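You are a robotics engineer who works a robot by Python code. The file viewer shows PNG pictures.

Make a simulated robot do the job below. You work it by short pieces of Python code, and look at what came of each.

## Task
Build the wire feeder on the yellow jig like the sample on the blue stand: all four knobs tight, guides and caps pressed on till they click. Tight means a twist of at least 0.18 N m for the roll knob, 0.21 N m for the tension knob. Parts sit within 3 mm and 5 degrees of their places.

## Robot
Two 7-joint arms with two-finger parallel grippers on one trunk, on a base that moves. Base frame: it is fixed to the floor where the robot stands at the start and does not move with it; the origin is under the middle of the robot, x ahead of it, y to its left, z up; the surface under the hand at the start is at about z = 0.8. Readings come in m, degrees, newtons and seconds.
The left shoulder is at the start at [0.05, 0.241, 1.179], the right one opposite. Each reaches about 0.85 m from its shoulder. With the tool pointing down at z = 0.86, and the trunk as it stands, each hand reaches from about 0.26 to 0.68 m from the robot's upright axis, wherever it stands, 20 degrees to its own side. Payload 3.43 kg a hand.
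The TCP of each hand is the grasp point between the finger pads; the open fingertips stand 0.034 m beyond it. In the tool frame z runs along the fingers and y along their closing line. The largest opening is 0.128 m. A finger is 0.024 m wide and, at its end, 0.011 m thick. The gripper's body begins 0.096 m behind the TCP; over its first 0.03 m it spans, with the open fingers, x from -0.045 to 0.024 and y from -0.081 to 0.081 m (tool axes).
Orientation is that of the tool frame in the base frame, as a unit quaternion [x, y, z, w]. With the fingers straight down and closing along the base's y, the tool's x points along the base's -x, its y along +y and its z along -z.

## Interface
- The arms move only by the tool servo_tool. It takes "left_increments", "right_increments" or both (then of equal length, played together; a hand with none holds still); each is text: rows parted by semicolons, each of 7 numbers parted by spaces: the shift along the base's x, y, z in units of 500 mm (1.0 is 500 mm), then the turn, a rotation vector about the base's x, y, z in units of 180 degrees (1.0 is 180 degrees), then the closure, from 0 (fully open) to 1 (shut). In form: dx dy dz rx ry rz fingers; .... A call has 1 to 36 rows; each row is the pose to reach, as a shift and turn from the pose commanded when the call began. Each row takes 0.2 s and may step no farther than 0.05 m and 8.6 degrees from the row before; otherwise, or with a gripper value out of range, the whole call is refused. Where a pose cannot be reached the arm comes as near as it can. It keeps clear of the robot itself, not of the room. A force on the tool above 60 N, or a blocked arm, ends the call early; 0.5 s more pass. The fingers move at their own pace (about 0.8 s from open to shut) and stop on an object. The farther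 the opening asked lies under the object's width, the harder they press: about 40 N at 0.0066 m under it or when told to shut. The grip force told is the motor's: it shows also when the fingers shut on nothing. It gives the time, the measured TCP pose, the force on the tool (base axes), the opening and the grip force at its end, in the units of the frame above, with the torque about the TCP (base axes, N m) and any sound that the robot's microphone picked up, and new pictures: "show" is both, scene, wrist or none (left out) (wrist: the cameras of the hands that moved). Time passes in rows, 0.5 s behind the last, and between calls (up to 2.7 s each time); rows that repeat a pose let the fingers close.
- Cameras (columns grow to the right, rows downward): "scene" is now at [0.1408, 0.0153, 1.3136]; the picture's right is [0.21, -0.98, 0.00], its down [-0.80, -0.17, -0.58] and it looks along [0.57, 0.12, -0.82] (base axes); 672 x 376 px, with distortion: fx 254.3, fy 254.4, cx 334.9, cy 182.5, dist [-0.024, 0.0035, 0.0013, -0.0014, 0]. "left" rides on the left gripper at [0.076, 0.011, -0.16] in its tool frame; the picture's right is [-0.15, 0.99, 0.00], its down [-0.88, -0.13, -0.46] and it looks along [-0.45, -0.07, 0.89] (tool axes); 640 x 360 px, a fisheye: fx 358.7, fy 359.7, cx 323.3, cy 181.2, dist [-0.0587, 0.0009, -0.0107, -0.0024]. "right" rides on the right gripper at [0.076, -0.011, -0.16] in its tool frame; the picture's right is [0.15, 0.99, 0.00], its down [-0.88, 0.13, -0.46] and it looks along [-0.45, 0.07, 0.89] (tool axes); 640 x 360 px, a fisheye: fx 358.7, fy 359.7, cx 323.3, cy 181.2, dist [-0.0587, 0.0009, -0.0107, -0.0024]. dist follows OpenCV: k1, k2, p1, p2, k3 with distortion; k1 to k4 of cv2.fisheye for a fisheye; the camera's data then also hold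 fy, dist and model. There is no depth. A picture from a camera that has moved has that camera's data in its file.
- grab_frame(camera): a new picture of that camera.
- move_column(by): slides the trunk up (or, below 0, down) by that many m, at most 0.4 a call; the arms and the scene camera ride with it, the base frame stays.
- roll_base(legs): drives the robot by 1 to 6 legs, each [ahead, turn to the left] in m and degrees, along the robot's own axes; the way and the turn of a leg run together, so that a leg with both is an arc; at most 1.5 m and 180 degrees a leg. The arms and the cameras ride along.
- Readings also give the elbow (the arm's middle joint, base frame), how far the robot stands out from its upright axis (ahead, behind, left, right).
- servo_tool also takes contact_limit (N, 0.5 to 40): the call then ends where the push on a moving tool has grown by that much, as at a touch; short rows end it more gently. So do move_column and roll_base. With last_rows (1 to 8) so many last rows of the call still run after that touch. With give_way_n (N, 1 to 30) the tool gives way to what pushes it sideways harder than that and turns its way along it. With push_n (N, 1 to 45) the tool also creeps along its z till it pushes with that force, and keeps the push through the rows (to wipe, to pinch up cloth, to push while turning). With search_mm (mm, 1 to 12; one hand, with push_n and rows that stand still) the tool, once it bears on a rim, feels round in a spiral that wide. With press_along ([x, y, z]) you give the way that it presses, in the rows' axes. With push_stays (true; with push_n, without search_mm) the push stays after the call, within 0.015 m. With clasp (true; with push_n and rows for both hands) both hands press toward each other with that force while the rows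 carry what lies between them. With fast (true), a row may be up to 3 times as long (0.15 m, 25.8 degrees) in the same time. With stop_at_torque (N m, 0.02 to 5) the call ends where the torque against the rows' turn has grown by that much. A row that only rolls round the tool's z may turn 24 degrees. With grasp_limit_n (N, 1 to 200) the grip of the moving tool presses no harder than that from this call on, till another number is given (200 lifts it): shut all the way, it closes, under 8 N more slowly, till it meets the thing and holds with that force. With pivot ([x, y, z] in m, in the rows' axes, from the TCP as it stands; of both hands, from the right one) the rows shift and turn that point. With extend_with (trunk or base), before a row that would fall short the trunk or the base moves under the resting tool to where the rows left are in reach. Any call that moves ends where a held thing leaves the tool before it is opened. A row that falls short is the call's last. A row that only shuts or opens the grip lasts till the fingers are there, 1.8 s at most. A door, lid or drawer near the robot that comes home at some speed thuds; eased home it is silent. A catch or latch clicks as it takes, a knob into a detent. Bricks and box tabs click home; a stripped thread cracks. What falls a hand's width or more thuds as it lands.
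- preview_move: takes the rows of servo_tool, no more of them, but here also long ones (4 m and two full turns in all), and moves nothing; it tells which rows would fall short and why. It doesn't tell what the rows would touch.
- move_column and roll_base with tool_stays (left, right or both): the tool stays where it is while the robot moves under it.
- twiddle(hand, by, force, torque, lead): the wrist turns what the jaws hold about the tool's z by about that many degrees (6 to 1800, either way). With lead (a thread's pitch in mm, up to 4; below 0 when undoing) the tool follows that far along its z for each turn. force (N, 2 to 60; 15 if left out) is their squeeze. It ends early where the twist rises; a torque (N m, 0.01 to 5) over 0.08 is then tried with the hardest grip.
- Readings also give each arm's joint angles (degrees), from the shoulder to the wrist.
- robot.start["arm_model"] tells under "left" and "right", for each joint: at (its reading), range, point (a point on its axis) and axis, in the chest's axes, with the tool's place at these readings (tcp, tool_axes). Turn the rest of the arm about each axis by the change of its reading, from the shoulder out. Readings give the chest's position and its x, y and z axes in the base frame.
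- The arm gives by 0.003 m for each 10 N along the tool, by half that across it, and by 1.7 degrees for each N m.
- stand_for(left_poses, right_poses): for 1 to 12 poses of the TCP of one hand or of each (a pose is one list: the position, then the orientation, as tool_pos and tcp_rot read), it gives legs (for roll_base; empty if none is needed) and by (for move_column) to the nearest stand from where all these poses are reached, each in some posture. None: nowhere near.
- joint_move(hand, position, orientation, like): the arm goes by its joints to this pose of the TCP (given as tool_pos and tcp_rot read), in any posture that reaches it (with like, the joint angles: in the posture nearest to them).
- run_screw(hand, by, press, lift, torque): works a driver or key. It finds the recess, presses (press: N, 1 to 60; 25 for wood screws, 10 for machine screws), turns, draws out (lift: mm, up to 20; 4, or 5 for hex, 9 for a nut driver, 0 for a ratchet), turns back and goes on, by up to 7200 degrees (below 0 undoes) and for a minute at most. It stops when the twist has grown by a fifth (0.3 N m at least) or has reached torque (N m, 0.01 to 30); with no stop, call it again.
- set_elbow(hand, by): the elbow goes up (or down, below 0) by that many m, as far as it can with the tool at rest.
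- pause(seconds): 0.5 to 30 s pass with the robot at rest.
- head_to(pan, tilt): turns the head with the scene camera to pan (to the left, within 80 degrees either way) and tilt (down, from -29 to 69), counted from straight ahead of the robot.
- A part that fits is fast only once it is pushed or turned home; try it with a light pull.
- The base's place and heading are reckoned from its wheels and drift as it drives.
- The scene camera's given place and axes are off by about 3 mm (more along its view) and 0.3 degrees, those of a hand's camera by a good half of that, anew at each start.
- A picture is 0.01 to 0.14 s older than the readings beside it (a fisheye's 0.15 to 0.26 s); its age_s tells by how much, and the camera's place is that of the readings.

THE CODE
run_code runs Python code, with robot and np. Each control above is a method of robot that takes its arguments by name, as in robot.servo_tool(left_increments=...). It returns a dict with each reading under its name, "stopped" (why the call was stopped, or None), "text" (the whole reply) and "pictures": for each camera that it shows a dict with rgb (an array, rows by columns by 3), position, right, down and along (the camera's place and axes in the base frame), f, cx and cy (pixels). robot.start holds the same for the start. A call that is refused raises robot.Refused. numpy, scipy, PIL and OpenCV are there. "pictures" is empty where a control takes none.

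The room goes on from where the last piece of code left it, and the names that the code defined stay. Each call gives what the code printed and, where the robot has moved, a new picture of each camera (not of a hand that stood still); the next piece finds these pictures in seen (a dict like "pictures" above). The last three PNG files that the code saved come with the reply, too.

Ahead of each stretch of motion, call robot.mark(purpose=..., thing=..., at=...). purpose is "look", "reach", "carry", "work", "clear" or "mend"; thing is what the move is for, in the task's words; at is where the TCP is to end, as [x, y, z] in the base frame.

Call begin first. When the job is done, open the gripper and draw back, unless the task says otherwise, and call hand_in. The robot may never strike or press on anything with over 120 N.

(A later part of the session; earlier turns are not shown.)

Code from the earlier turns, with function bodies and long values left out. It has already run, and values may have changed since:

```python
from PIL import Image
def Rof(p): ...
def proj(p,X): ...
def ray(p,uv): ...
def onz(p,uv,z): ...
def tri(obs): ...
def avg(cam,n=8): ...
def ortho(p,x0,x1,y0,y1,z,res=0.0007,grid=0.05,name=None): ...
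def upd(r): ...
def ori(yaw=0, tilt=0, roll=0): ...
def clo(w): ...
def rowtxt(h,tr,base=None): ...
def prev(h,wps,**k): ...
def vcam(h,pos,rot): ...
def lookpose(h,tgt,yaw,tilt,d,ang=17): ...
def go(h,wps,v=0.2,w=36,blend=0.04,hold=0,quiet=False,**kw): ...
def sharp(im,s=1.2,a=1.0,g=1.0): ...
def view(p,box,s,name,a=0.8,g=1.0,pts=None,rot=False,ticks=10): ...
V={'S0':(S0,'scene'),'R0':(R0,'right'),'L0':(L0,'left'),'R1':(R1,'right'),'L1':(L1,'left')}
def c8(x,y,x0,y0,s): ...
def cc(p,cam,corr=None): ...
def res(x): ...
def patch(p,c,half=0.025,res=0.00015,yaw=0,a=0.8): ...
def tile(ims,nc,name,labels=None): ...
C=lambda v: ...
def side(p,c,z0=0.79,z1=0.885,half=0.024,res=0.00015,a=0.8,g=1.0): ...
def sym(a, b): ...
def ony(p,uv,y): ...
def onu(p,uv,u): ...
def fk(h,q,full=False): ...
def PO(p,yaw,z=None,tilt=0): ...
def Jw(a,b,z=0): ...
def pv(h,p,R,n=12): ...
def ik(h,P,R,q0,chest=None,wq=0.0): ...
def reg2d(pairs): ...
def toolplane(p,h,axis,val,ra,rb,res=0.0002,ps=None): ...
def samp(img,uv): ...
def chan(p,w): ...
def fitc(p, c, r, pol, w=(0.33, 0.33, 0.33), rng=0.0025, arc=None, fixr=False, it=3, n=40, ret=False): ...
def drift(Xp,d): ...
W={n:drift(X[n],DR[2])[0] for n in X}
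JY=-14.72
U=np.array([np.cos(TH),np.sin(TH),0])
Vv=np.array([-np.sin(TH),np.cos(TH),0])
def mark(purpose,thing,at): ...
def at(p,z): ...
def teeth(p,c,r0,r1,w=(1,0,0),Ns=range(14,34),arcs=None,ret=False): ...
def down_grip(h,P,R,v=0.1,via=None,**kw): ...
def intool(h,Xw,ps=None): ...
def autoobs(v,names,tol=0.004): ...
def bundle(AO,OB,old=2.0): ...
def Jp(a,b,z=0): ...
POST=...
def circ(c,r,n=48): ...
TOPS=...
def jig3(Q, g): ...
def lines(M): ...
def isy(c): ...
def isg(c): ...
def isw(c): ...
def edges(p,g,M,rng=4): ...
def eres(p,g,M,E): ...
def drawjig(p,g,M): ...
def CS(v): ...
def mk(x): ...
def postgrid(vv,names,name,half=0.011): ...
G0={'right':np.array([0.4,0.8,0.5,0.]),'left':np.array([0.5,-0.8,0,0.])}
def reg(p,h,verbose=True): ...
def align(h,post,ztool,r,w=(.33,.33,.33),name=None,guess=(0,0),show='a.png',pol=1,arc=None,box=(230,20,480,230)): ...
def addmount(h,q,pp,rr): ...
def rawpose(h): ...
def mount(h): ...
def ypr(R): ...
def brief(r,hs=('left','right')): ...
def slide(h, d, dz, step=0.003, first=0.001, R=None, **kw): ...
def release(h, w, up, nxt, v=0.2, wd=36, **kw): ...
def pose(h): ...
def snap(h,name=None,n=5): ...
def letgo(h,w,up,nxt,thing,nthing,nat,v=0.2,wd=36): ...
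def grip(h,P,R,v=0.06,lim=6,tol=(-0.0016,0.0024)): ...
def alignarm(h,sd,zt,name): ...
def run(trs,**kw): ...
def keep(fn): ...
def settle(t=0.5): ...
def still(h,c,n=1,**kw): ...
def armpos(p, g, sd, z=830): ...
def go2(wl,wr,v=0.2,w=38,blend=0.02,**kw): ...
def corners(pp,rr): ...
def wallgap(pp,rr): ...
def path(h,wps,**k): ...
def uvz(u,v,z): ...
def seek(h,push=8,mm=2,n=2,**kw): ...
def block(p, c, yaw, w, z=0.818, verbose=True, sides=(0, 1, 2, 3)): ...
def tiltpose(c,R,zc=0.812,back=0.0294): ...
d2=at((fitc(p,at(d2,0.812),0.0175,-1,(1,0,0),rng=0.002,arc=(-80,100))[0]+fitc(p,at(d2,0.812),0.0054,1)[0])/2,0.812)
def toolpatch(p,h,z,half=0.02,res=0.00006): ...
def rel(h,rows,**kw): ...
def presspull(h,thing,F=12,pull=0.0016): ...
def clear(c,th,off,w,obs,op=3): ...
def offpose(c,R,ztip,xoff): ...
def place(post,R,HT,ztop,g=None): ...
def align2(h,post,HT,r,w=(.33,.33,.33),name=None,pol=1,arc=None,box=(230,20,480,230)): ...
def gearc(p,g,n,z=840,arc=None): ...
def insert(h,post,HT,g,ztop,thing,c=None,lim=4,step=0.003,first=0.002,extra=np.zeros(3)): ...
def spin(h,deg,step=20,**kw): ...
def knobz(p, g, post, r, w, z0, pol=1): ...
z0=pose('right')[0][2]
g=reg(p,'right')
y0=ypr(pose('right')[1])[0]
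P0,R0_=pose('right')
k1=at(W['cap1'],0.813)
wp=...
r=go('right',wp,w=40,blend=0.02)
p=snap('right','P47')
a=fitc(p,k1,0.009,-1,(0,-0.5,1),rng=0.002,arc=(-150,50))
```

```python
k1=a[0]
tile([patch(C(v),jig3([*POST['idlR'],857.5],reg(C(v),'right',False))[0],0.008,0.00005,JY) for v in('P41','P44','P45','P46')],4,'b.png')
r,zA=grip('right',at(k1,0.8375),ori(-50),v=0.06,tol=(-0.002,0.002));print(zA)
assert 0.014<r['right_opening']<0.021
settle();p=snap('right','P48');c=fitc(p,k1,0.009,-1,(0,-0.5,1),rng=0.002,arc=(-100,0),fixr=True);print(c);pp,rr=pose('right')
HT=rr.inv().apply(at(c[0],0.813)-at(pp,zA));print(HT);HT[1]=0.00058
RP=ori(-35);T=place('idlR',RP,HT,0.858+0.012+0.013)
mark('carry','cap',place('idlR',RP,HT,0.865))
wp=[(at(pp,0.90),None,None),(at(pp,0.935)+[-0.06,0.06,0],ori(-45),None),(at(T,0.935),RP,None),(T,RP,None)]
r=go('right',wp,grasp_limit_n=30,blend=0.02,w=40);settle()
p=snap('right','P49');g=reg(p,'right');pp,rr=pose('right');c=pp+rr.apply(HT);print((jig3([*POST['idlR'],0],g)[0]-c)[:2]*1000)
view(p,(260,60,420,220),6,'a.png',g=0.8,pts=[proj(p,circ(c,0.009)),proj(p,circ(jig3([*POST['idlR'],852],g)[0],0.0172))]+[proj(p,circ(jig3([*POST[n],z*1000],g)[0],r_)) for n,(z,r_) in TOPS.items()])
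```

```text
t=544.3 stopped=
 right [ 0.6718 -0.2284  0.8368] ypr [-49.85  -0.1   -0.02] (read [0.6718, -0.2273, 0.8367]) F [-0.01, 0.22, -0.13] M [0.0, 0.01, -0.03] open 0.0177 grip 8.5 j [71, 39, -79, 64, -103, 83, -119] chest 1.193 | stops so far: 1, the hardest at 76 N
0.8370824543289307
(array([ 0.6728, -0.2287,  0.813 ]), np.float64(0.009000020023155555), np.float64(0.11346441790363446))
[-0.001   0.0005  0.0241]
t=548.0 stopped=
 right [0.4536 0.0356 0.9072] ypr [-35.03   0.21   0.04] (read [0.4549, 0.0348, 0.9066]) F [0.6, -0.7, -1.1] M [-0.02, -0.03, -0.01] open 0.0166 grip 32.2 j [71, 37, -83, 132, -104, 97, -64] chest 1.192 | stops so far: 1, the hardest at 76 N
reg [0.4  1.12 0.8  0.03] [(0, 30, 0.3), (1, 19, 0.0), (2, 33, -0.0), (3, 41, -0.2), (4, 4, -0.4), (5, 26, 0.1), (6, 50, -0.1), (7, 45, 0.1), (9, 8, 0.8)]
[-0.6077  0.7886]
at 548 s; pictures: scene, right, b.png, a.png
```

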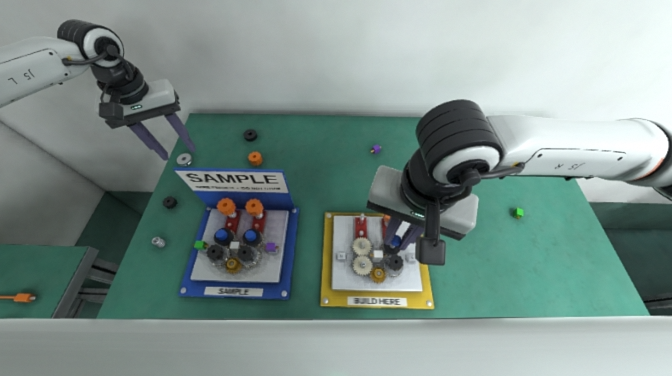

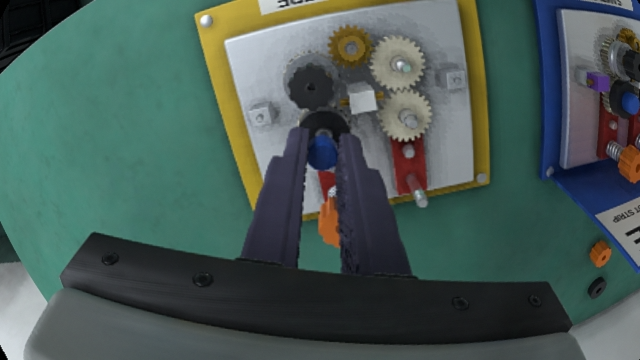

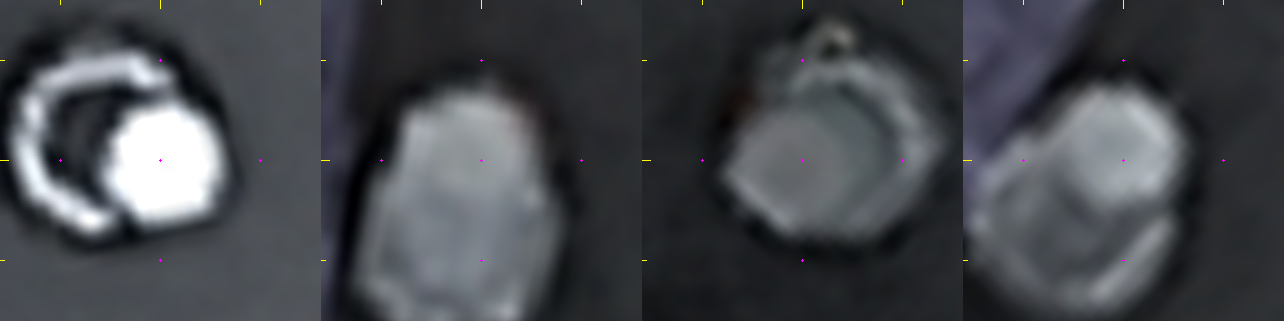

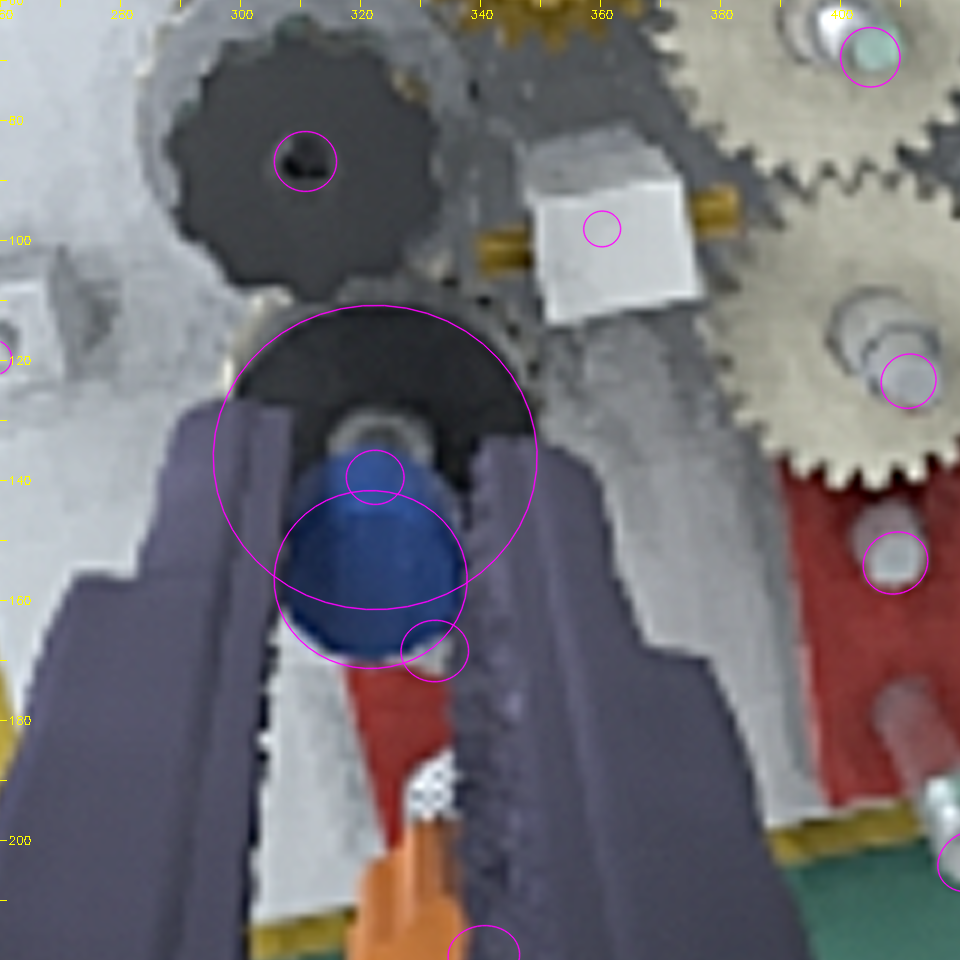

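```python
HT[0]=-0.0006;POST['idlR']=(7.8,-28.35)
z=insert('right','idlR',HT,g,0.865,'cap',step=0.002,first=0.001,lim=4)
```

```text
t=551.6 stopped=stopped in row 12 (right hand): the force on the tool changed by as much as was asked; the commanded pose now 
 right [0.4528 0.0372 0.8884] ypr [-35.04   0.51   0.08] (read [0.4523, 0.0379, 0.8884]) F [-3.0, 1.2, 0.2] M [-0.02, 0.05, -0.02] open 0.0166 grip 32.4 j [69, 37, -85, 131, -107, 95, -65] chest 1.192 | heard: snap | stops so far: 1, the hardest at 76 N
top at 0.8643, aim 0.8650
at 552 s; pictures: scene, right
```

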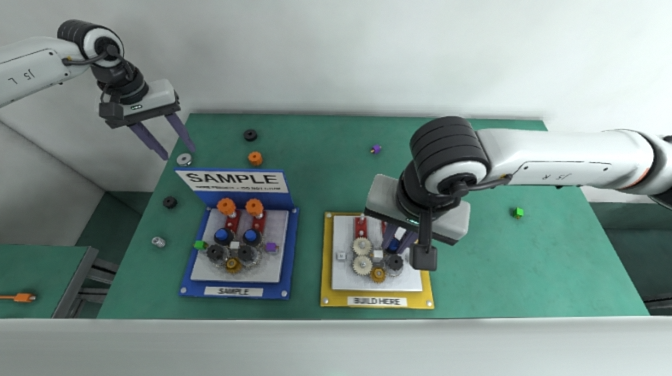

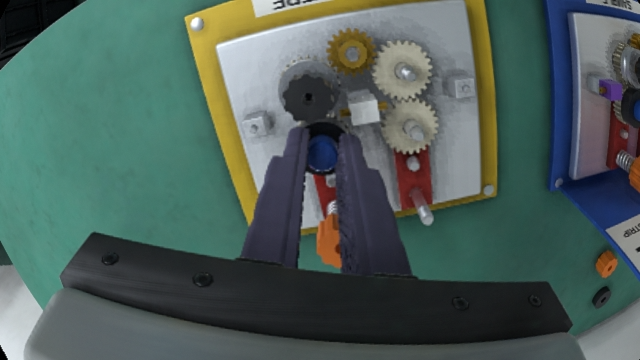

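```python
r1,r2=presspull('right','cap',F=10)
assert r2['stopped']
P0,R0_=pose('right');mark('clear','cap',at(P0,0.935));r=still('right',clo(0.026))
k1=at(W['purple'],0.818);mark('reach','purple guide',at(k1,0.841))
wp=[(at(P0,0.932),ori(-35),None),(at(k1,0.925)-0.04*U,ori(-70),0.032),(at(k1,0.895),ori(-75.3),None),(at(k1,0.872),ori(-75.3),None)]
r=go('right',wp,w=40,blend=0.02);settle()
p=snap('right','P50');Image.fromarray(patch(p,k1,0.02,0.00006,-75.3)).save('a.png')
```

```text
t=553.3 stopped=stopped in row 6 (right hand): the force on the tool changed by as much as was asked; the commanded pose now l
 right [0.4528 0.0372 0.8884] ypr [-35.05   0.4    0.04] (read [0.4522, 0.0379, 0.8884]) F [-3.1, 0.3, 0.1] M [-0.06, 0.03, -0.03] open 0.0166 grip 32.8 j [69, 36, -85, 131, -107, 95, -65] chest 1.192 | stops so far: 1, the hardest at 76 N
t=554.6 stopped=stopped in row 4 (right hand): the force on the tool changed by as much as was asked; the commanded pose now l
 right [0.4528 0.0372 0.8884] ypr [-35.04   0.41   0.04] (read [0.4522, 0.0379, 0.8884]) F [-3.4, 1.1, -0.1] M [-0.01, 0.03, 0.03] open 0.0166 grip 32.1 j [69, 36, -85, 131, -107, 95, -65] chest 1.192 | stops so far: 1, the hardest at 76 N
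t=555.5 stopped=
 right [0.453  0.0371 0.8885] ypr [-35.04   0.41   0.04] (read [0.4542, 0.0367, 0.8888]) F [-1.56, 0.63, 0.01] M [-0.01, -0.01, 0.02] open 0.0260 grip 0.0 j [69, 36, -85, 131, -107, 95, -65] chest 1.192 | stops so far: 1, the hardest at 76 N
t=558.2 stopped=
 right [ 0.7158 -0.0241  0.8719] ypr [-75.19  -0.15  -0.03] (read [0.7159, -0.0232, 0.8719]) F [0.5, 0.2, -0.6] M [0.0, -0.01, 0.01] open 0.0317 grip 0.2 j [75, 16, -80, 64, -106, 89, -72] chest 1.192 | stops so far: 1, the hardest at 76 N
at 559 s; pictures: scene, right, a.png
```

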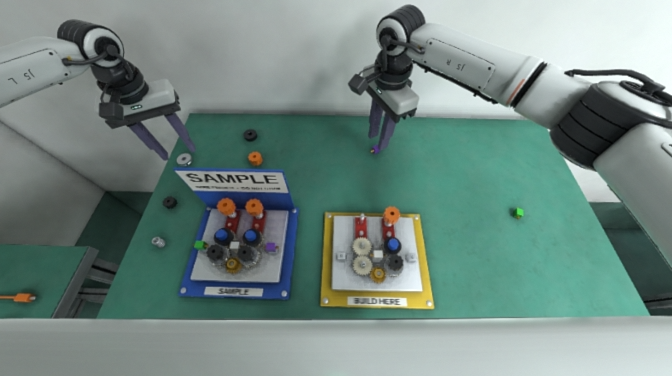

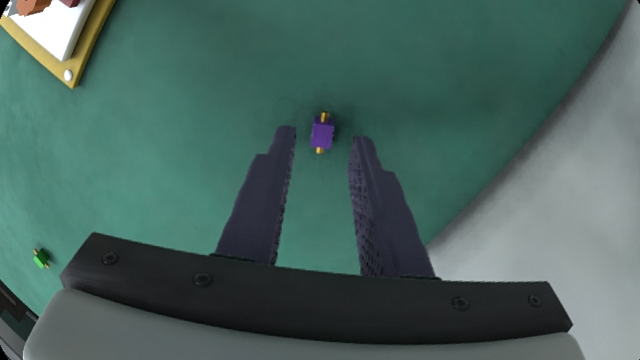

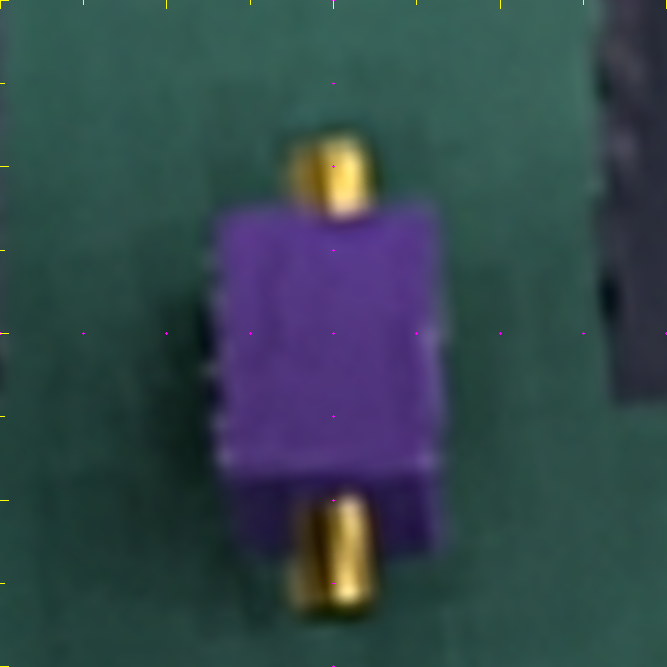

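```python
def fromtoolpatch(c,yaw,row,col,res=0.00006,n=333):
    a=np.array([np.cos(np.radians(yaw)),np.sin(np.radians(yaw)),0]);b=np.array([-a[1],a[0],0]);return c+a*(n-row)*res+b*(n-col)*res
k1=fromtoolpatch(k1,-75.3,338.5,328)
r,zA=grip('right',at(k1,0.841),ori(-75.3),v=0.06,tol=(-0.002,0.002));print(zA)
assert 0.010<r['right_opening']<0.015
settle();p=snap('right','P51');pp,rr=pose('right');ZT=zA-0.818
Image.fromarray(toolpatch(p,'right',ZT)).save('b.png')
RP=ori(JY-90);T=Jp(*POST['gR'],0.897)+[0.0004,0.001,0]
mark('carry','purple guide',at(T,0.878))
wp=[(at(pp,0.90),None,None),(at(pp,0.93)+[-0.06,-0.01,0],ori(-82),None),(at(T,0.93)-0.01*Vv,RP,None),(T,RP,None)]
r=go('right',wp,grasp_limit_n=30,blend=0.02,w=40);settle()
p=snap('right','P52');g=reg(p,'right')
view(p,(250,60,420,220),6,'a.png',pts=[proj(p,circ(jig3([*POST[n],z*1000],g)[0],r_)) for n,(z,r_) in TOPS.items()])
Image.fromarray(np.hstack([toolpatch(C('P51'),'right',ZT),toolpatch(p,'right',ZT)])).save('b.png')
```

```text
t=563.4 stopped=
 right [ 0.7164 -0.0244  0.8413] ypr [-75.18  -0.15   0.01] (read [0.7165, -0.0248, 0.8413]) F [-0.09, -0.02, -0.03] M [-0.04, -0.02, 0.04] open 0.0126 grip 9.0 j [73, 16, -81, 62, -107, 86, -72] chest 1.192 | stops so far: 1, the hardest at 76 N
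0.8411900559004368
t=567.0 stopped=
 right [0.4269 0.0029 0.8974] ypr [-104.85    0.05    0.04] (read [0.4264, 0.0033, 0.8983]) F [-0.4, -0.1, 0.7] M [0.02, -0.03, 0.04] open 0.0116 grip 39.7 j [65, 45, -79, 139, -107, 98, 3] chest 1.192 | stops so far: 1, the hardest at 76 N
reg [0.42 0.87 1.24 0.06] [(0, 27, 0.8), (1, 21, 0.0), (2, 27, 0.1), (4, 33, -0.1), (5, 29, 0.1), (6, 30, -0.0), (8, 18, -0.2), (9, 18, 0.7), (10, 4, -0.4)]
at 567 s; pictures: scene, right, a.png, b.png
```

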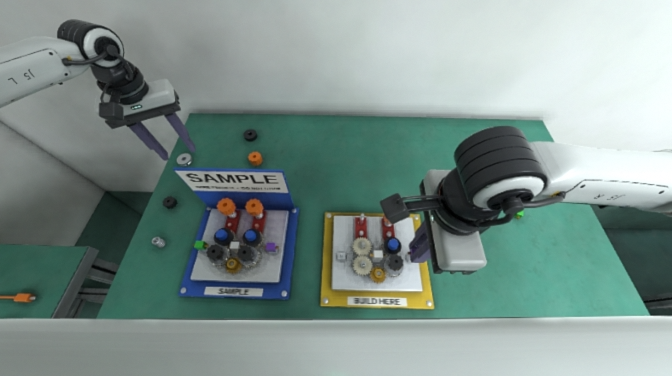

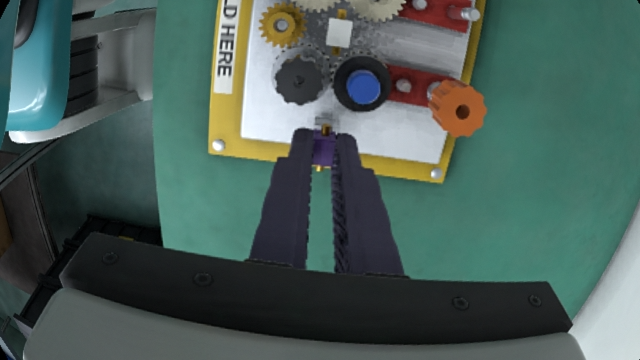

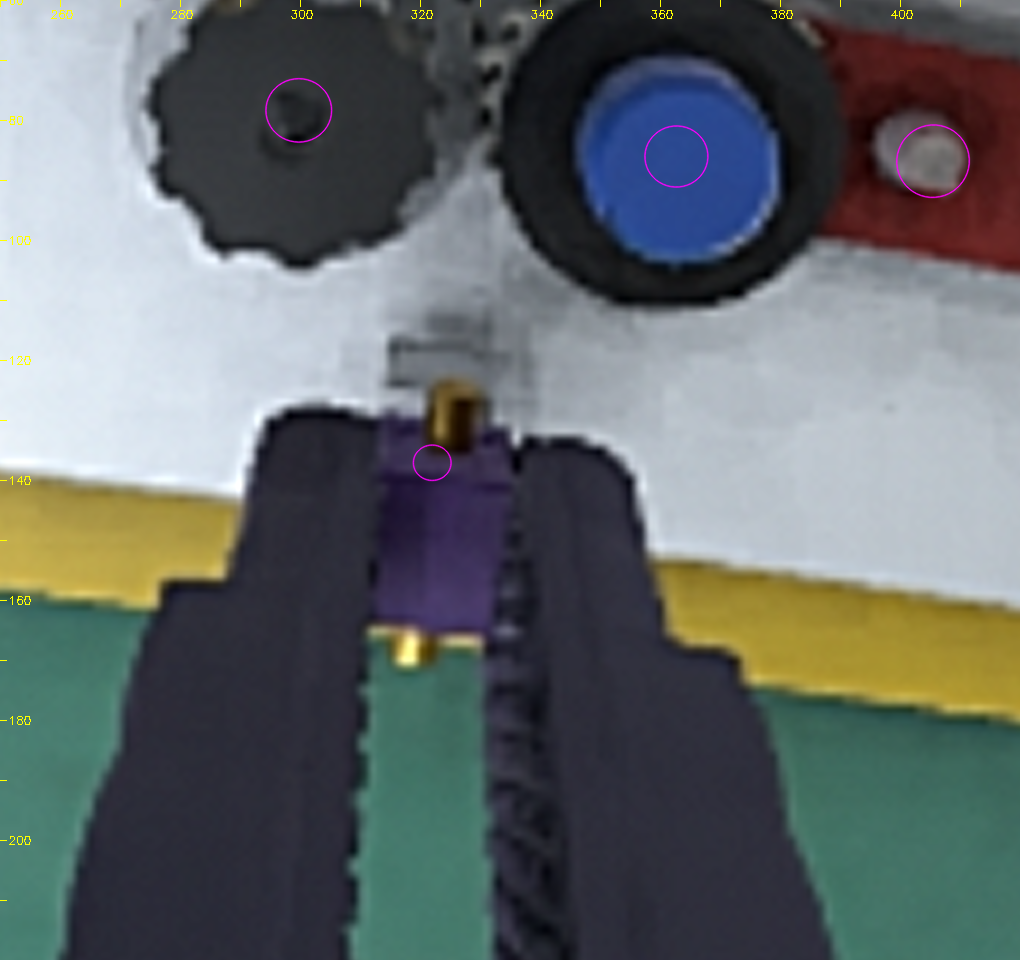

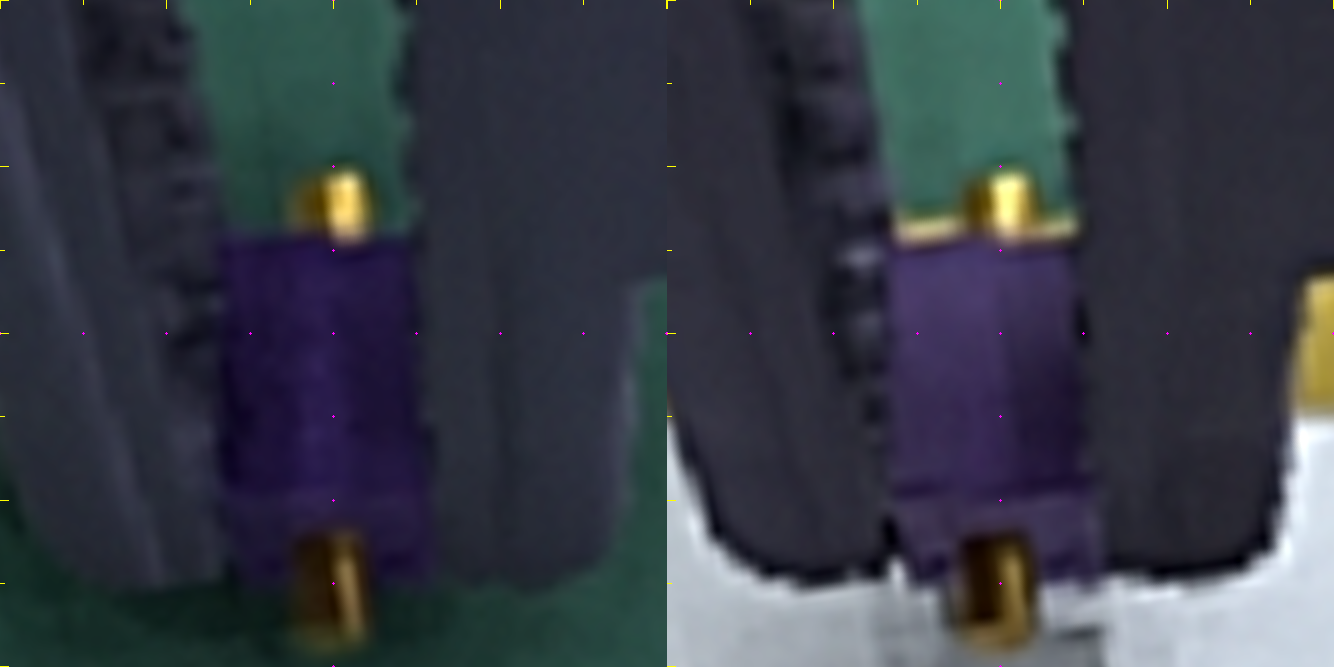

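```python
HT=np.array([0.002,0.0007,ZT])
z=insert('right','gR',HT,g,0.855,'purple guide',step=0.002,first=0.001,lim=4)
```

```text
t=570.4 stopped=stopped in row 12 (right hand): the force on the tool changed by as much as was asked; the commanded pose now 
 right [0.4253 0.001  0.8785] ypr [-104.93    0.09   -0.2 ] (read [0.4254, 0.0011, 0.8784]) F [-0.7, 3.9, -1.8] M [-0.05, 0.07, 0.01] open 0.0116 grip 40.0 j [63, 46, -81, 138, -111, 96, 1] chest 1.192 | heard: snap | stops so far: 1, the hardest at 76 N
top at 0.8553, aim 0.8550
at 570 s; pictures: scene, right
```

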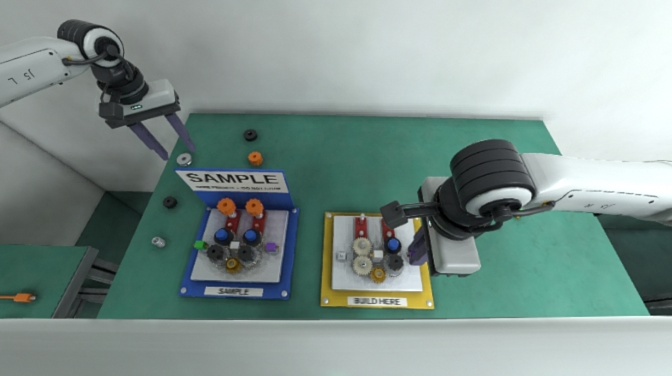

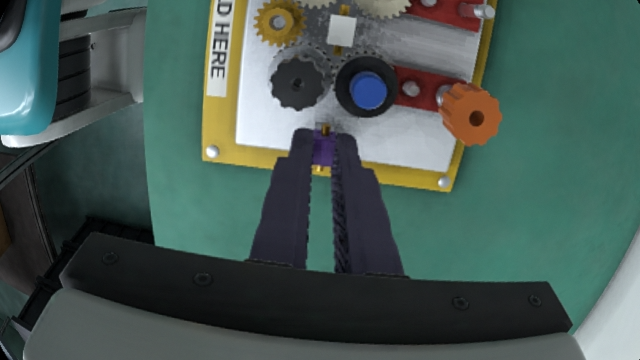

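```python
r1,r2=presspull('right','purple guide',F=10)
assert r2['stopped']
P0,R0_=pose('right');mark('clear','purple guide',at(P0,0.915));r=still('right',clo(0.022))
kg=at(W['green'],0.818);mark('reach','green guide',at(kg,0.841))
wp=[(at(P0,0.912),ori(-104.7),None),(at(kg,0.905)+0.03*Vv,ori(-42),0.032),(at(kg,0.872),ori(-34),None)]
r=go('right',wp,w=40,blend=0.02);settle()
p=snap('right','P53');Image.fromarray(patch(p,kg,0.02,0.00006,-34)).save('a.png')
p=snap('left','Q11');a=fitc(p,d2,0.0175,-1,(1,0,0),rng=0.002,arc=(-80,100));b=fitc(p,d2,0.0054,1);print(a,b,pose('left')[0])
```

```text
t=572.2 stopped=stopped in row 7 (right hand): the force on the tool changed by as much as was asked; the commanded pose now l
 right [0.4259 0.0009 0.8787] ypr [-104.88   -0.05   -0.09] (read [0.4254, 0.0012, 0.8784]) F [-3.0, 0.2, 1.9] M [-0.01, 0.09, -0.02] open 0.0116 grip 40.0 j [62, 46, -81, 138, -111, 96, 1] chest 1.192 | stops so far: 1, the hardest at 76 N
t=573.5 stopped=stopped in row 4 (right hand): the force on the tool changed by as much as was asked; the commanded pose now l
 right [0.4259 0.0009 0.8787] ypr [-104.94   -0.03   -0.11] (read [0.4254, 0.0012, 0.8784]) F [0.0, 1.7, -0.1] M [-0.05, 0.02, -0.03] open 0.0116 grip 40.4 j [62, 46, -81, 138, -111, 96, 1] chest 1.192 | stops so far: 1, the hardest at 76 N
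t=574.2 stopped=
 right [0.4261 0.0007 0.8787] ypr [-104.94   -0.03   -0.11] (read [0.4272, 0.0001, 0.8785]) F [-0.86, 0.41, -0.18] M [0.02, 0.01, 0.04] open 0.0217 grip 0.0 j [63, 46, -81, 138, -111, 96, 1] chest 1.192 | stops so far: 1, the hardest at 76 N
t=577.3 stopped=
 right [ 0.4686 -0.277   0.8727] ypr [-33.98   0.17  -0.03] (read [0.4683, -0.2778, 0.8733]) F [-0.2, -0.4, 0.4] M [0.0, -0.01, -0.02] open 0.0318 grip 0.0 j [62, 80, -75, 110, -98, 80, -129] chest 1.192 | stops so far: 1, the hardest at 76 N
(array([0.7963, 0.4607, 0.812 ]), np.float64(0.01726355719198681), np.float64(0.0648330098354117)) (array([0.7957, 0.4606, 0.812 ]), np.float64(0.005295920895584047), np.float64(0.1061065556524354)) [0.7954 0.4581 0.8698]
at 578 s; pictures: scene, right, a.png
```

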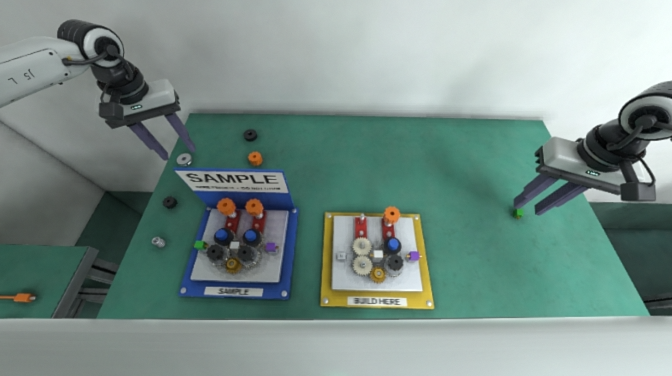

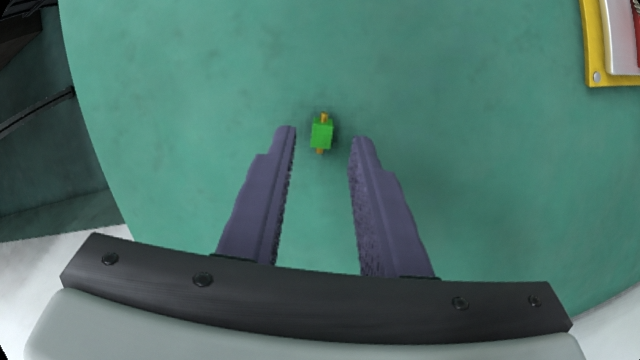

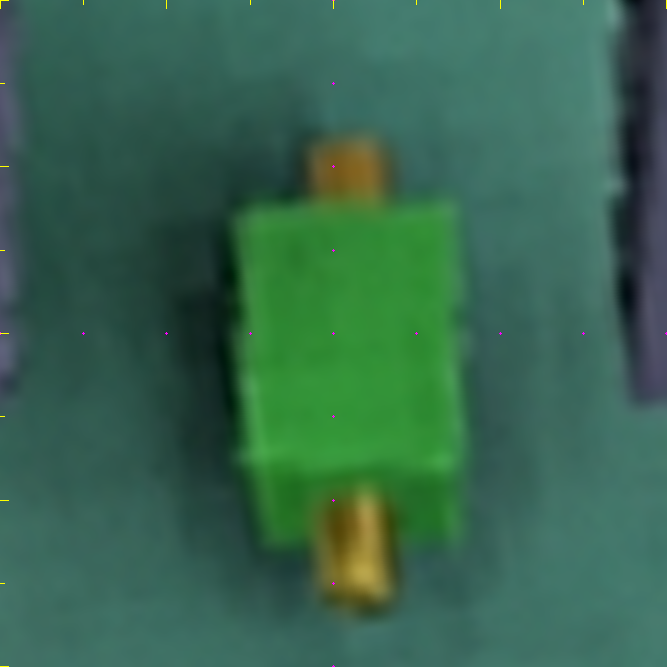

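```python
d2=at((a[0]+b[0])/2,0.812);R=ori(10);T1=offpose(d2,R,0.803,0.0055)
mark('reach','second drive roll',T1)
r,zL=grip('left',T1,R,v=0.06,tol=(-0.002,0.0024));print(zL)
assert 0.03<r['left_opening']<0.037
settle();p=snap('left','Q12');c=fitc(p,d2,0.0054,1);print(c,fitc(p,d2,0.0173,-1,(1,0,0),rng=0.0015,arc=(-35,55),fixr=True));pp,rr=pose('left')
HT=rr.inv().apply(at(c[0],0.812)-at(pp,zL));print(HT)
RP=ori(101.3);T=place('drvL',RP,HT,0.8625+0.006+0.012,G0['left'])
wp=[(at(pp,0.895),None,None),(uvz(0.66,0.50,0.93),ori(30),None),(uvz(0.62,0.28,0.93),ori(65),None),(at(T,0.93),RP,None),(T,RP,None)]
t=robot.preview_move(left_increments=rowtxt('left',path('left',wp+[(place('drvL',RP,HT,0.85),RP,None)],w=40)))['text'];print(t);assert t.startswith('every')
mark('carry','second drive roll',place('drvL',RP,HT,0.852))
r=go('left',wp,grasp_limit_n=20,blend=0.03,w=40);settle()
p,g,c,d=align2('left','drvL',HT,0.0054,name='Q13',box=(170,20,420,230))
```

```text
t=581.7 stopped=
 left [0.8009 0.4614 0.8372] ypr [9.94 0.   0.07] (read [0.8008, 0.4607, 0.8367]) F [0.08, 0.02, 0.02] M [0.02, 0.0, 0.0] open 0.0332 grip 8.2 j [78, 50, -92, 70, -94, 76, -136] chest 1.192 | stops so far: 1, the hardest at 76 N
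0.8371705583935226
(array([0.796 , 0.4608, 0.812 ]), np.float64(0.005372991331980675), np.float64(0.19563819012662248)) (array([0.7965, 0.4609, 0.812 ]), np.float64(0.01730000851144816), np.float64(0.056564940303403116))
[0.0049 0.0002 0.0252]
every row is in reach
t=586.7 stopped=
 left [0.4331 0.1052 0.9057] ypr [101.36   0.04  -0.1 ] (read [0.4339, 0.1047, 0.9057]) F [-0.4, 0.2, -1.1] M [0.02, -0.01, 0.03] open 0.0328 grip 18.4 j [82, 3, -94, 115, -99, 89, 47] chest 1.191 | stops so far: 1, the hardest at 76 N
reg [-1.06  1.64  1.33  0.02] [(0, 35, 0.6), (1, 25, -0.0), (3, 31, -0.1), (4, 39, 0.0), (5, 31, 0.1), (7, 40, 0.1), (8, 29, -0.3), (9, 28, 0.2), (10, 4, -0.2)]
bore in tool [ 5.07  0.22 25.17] was [ 4.88  0.21 25.17] r 5.39 e 0.24 shift mm [-1.14  0.47  0.  ]
at 587 s; pictures: scene, left, a.png
```

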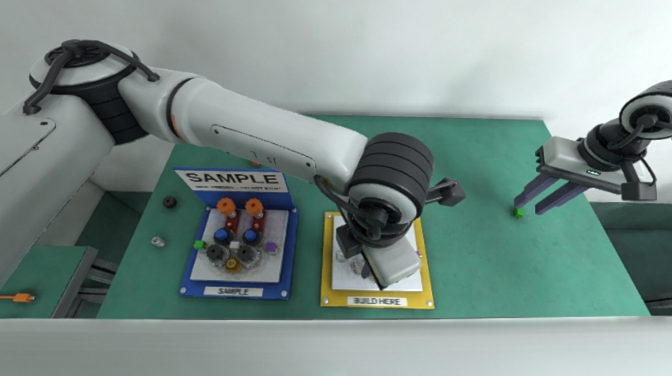

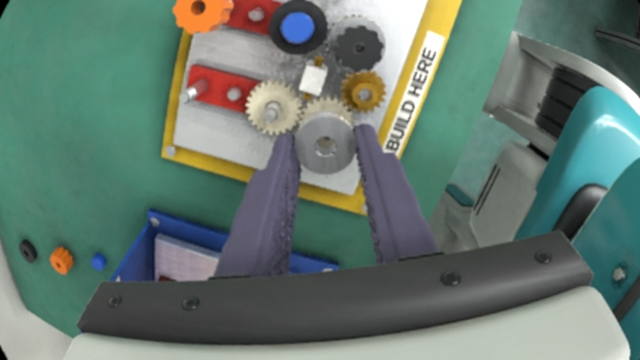

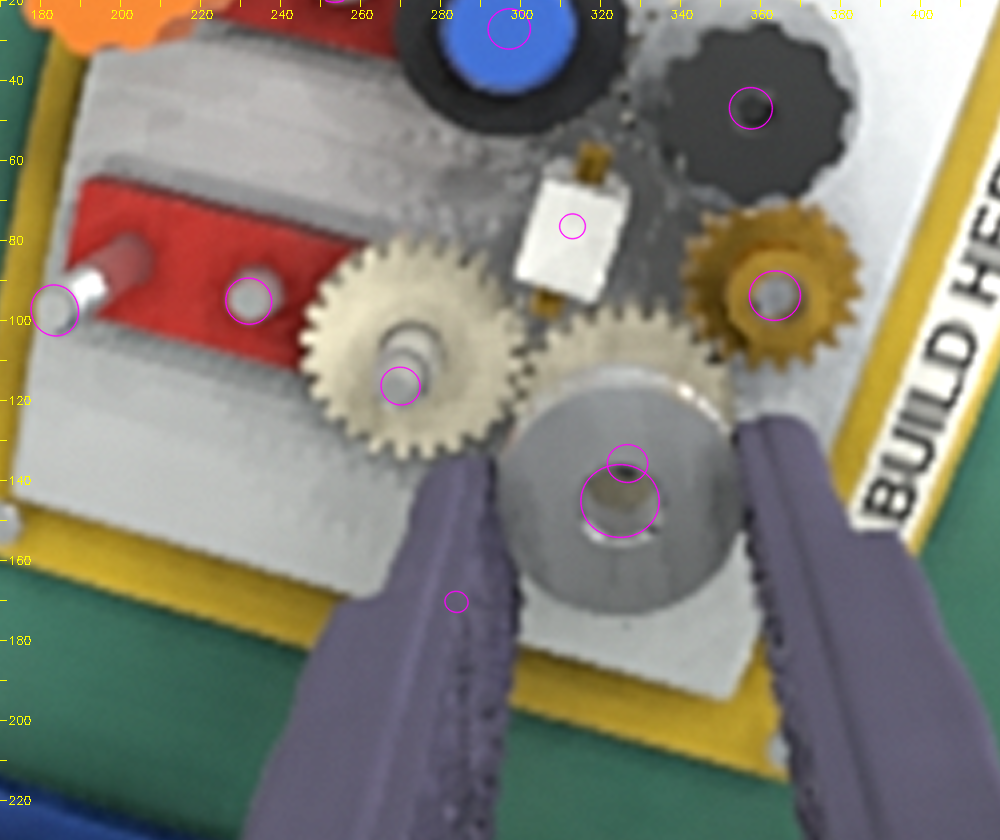

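```python
HT[0]=0.0046
z=insert('left','drvL',HT,g,0.852,'second drive roll',first=0.001)
```

```text
t=590.3 stopped=stopped in row 12 (left hand): the force on the tool changed by as much as was asked; the commanded pose now l
 left [0.4314 0.1044 0.8774] ypr [101.28   0.06  -0.15] (read [0.4316, 0.1044, 0.878]) F [-0.5, -0.1, 0.0] M [0.0, 0.01, -0.01] open 0.0323 grip 18.4 j [80, 3, -98, 114, -103, 87, 47] chest 1.191 | stops so far: 1, the hardest at 76 N
top at 0.8522, aim 0.8520
at 590 s; pictures: scene, left
```

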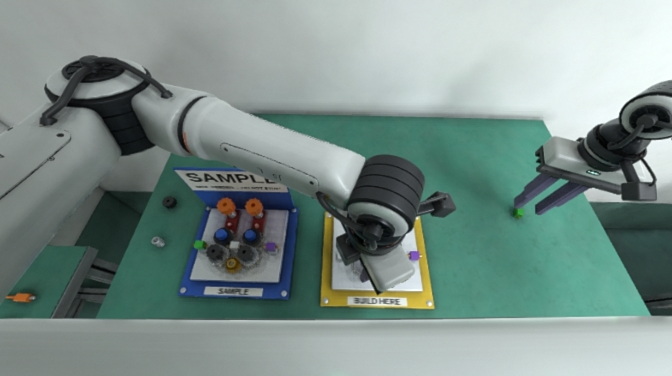

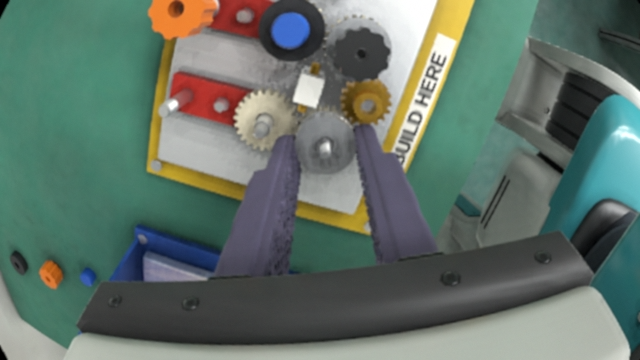

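```python
P0,R0_=pose('left');mark('clear','second drive roll',at(P0,0.93));r=still('left',clo(0.0405));settle()
p=snap('left','Q14');g=reg(p,'left')
tile([patch(C(v),jig3([*POST['idlL'],857.5],reg(C(v),V[v][1],False))[0],0.008,0.00005,JY) for v in('Q14','Q13','P49','P46')],4,'b.png')
q1=at(W['proll2'],0.812)+[-0.001,0.002,0];mark('reach','second pressure roll',at(q1,0.837))
wp=[(at(P0,0.925),R0_,None),(uvz(0.62,0.27,0.925),ori(55),0.052),(at(q1,0.915)-0.03*Vv,ori(25),None),(at(q1,0.87),ori(20),None)]
r=go('left',wp,w=40,blend=0.02);settle()
p=snap('left','Q15');a=fitc(p,q1,0.017,1,(0,1,0),rng=0.002,arc=(-70,110));b=fitc(p,q1,0.0054,1);print(a,b)
Image.fromarray(patch(p,q1,0.025,0.00008)).save('a.png')
```

```text
t=591.1 stopped=
 left [0.4314 0.1044 0.8774] ypr [101.28   0.06  -0.15] (read [0.4316, 0.1044, 0.878]) F [0.11, 0.08, 0.11] M [-0.01, -0.01, -0.01] open 0.0406 grip 0.1 j [80, 3, -98, 114, -103, 87, 47] chest 1.191 | stops so far: 1, the hardest at 76 N
reg [-1.5   1.12  0.86 -0.01] [(0, 36, 0.7), (1, 24, -0.0), (3, 31, -0.1), (4, 36, 0.1), (5, 30, 0.1), (7, 41, 0.1), (8, 26, -0.3), (9, 25, 0.4), (10, 4, -0.2)]
t=595.4 stopped=
 left [0.8426 0.2952 0.8702] ypr [20.12 -0.05 -0.04] (read [0.8436, 0.2965, 0.8702]) F [0.0, -0.4, 0.1] M [0.0, -0.03, 0.0] open 0.0515 grip 0.0 j [82, 23, -91, 49, -93, 82, -121] chest 1.192 | stops so far: 1, the hardest at 76 N
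(array([0.8408, 0.2936, 0.812 ]), np.float64(0.019100761463716334), np.float64(0.40066189132615504)) (array([0.8417, 0.2921, 0.812 ]), np.float64(0.005243945522462096), np.float64(0.12250266165264079))
at 596 s; pictures: scene, left, b.png, a.png
```

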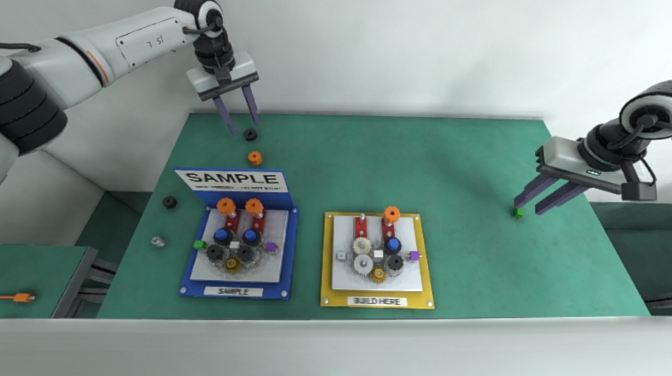

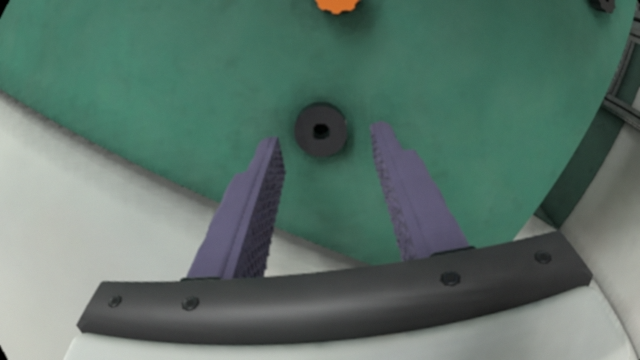

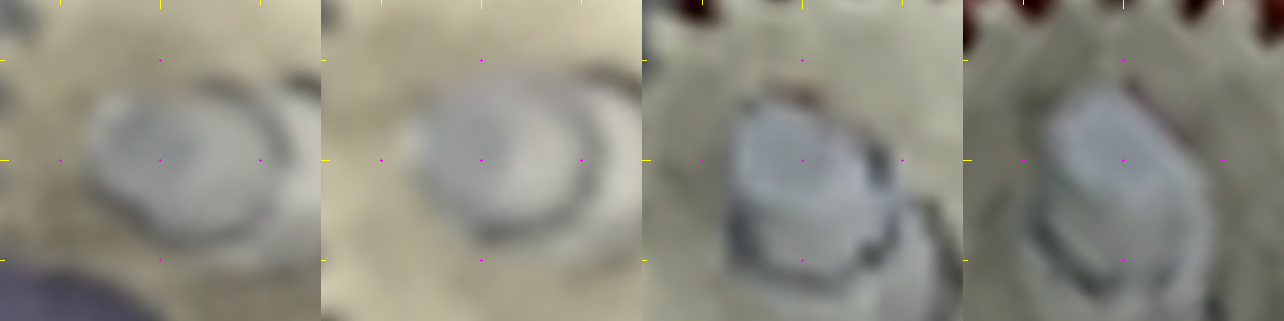

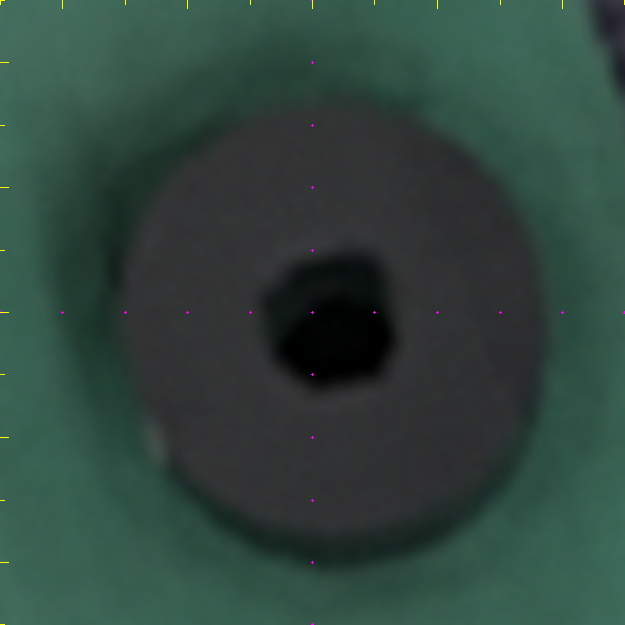

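```python
POST['idlL']=(8.45,28.4)
q1=b[0];R=ori(20)
r,zL=grip('left',at(q1,0.837),R,v=0.06,tol=(-0.002,0.0024));print(zL)
assert 0.03<r['left_opening']<0.037
settle();p=snap('left','Q16');c=fitc(p,q1,0.0054,1);print(c);pp,rr=pose('left')
HT=rr.inv().apply(at(c[0],0.812)-at(pp,zL));print(HT);HT[1]=0.0001
RP=ori(3.3);T=place('idlL',RP,HT,0.858+0.008+0.012,G0['left'])
wp=[(at(pp,0.90),None,None),(at(pp,0.93)-0.03*U-0.05*Vv,ori(15),None),(uvz(0.60,0.27,0.93),ori(8),None),(at(T,0.93),RP,None),(T,RP,None)]
mark('carry','second pressure roll',place('idlL',RP,HT,0.852))
r=go('left',wp,grasp_limit_n=20,blend=0.025,w=40);settle()
p=snap('left','Q17');g=reg(p,'left');pp,rr=pose('left');c=pp+rr.apply(HT);print((jig3([*POST['idlL'],0],g)[0]-c)[:2]*1000)
view(p,(230,40,410,220),5,'a.png',g=0.7,pts=[proj(p,circ(c,0.0172)),proj(p,circ(jig3([*POST['idlL'],840],g)[0],0.019))]+[proj(p,circ(jig3([*POST[n],z*1000],g)[0],r_)) for n,(z,r_) in TOPS.items()])
```

```text
t=599.8 stopped=
 left [0.8416 0.2919 0.8363] ypr [19.91 -0.    0.04] (read [0.8413, 0.2918, 0.8355]) F [-0.13, 0.03, 0.17] M [-0.04, 0.0, 0.0] open 0.0341 grip 8.0 j [79, 21, -92, 45, -93, 78, -122] chest 1.191 | stops so far: 1, the hardest at 76 N
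0.83657982230403
(array([0.8421, 0.2925, 0.812 ]), np.float64(0.005446393362584107), np.float64(0.19718081279182703))
[-0.0007  0.0004  0.0246]
t=604.1 stopped=
 left [0.468  0.0914 0.9023] ypr [ 3.37 -0.   -0.01] (read [0.4682, 0.0912, 0.9017]) F [0.1, 0.3, -0.9] M [-0.01, -0.01, 0.01] open 0.0336 grip 18.3 j [83, 4, -95, 108, -98, 87, -58] chest 1.196 | stops so far: 1, the hardest at 76 N
reg [-0.29  1.49  1.06 -0.03] [(0, 30, 0.1), (1, 18, 0.0), (2, 37, -0.0), (3, 27, -0.2), (5, 28, 0.1), (6, 46, -0.1), (7, 42, 0.2), (9, 5, 0.6)]
[0.1155 0.0093]
at 605 s; pictures: scene, left, a.png
```

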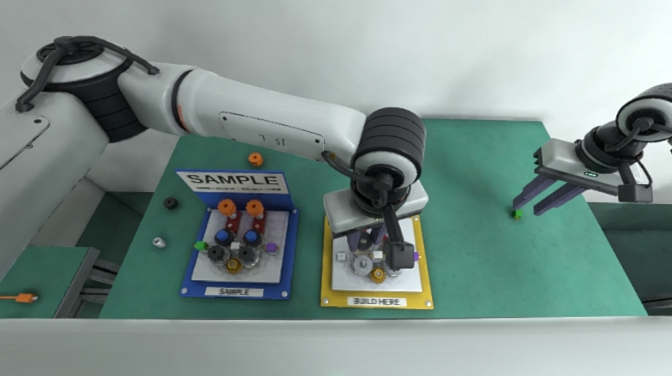

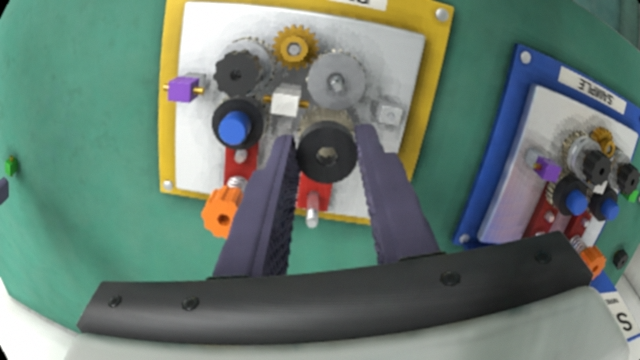

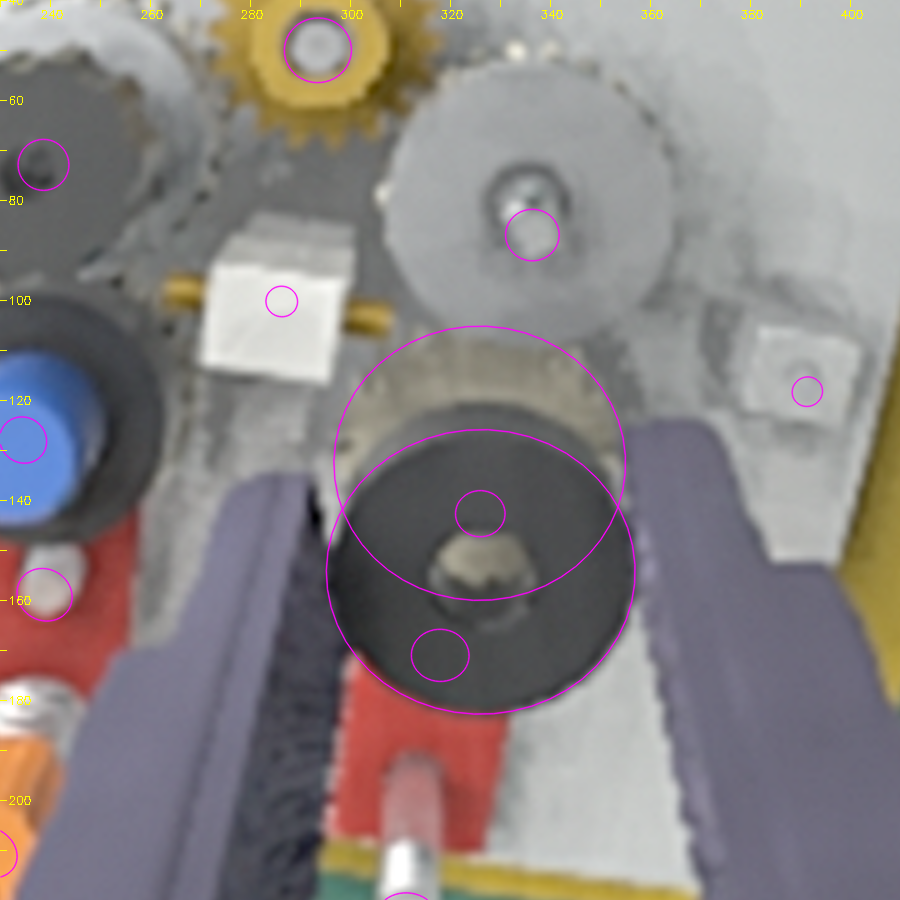

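```python
z=insert('left','idlL',HT,g,0.852,'second pressure roll',first=0.001,lim=5)
```

```text
t=607.6 stopped=stopped in row 11 (left hand): the force on the tool changed by as much as was asked; the commanded pose now l
 left [0.4683 0.0914 0.8762] ypr [ 3.4   0.01 -0.03] (read [0.469, 0.0911, 0.8766]) F [0.3, 0.5, 0.8] M [0.0, 0.04, 0.02] open 0.0336 grip 18.5 j [81, 4, -98, 107, -101, 85, -58] chest 1.196 | stops so far: 1, the hardest at 76 N
top at 0.8516, aim 0.8520
at 608 s; pictures: scene, left
```

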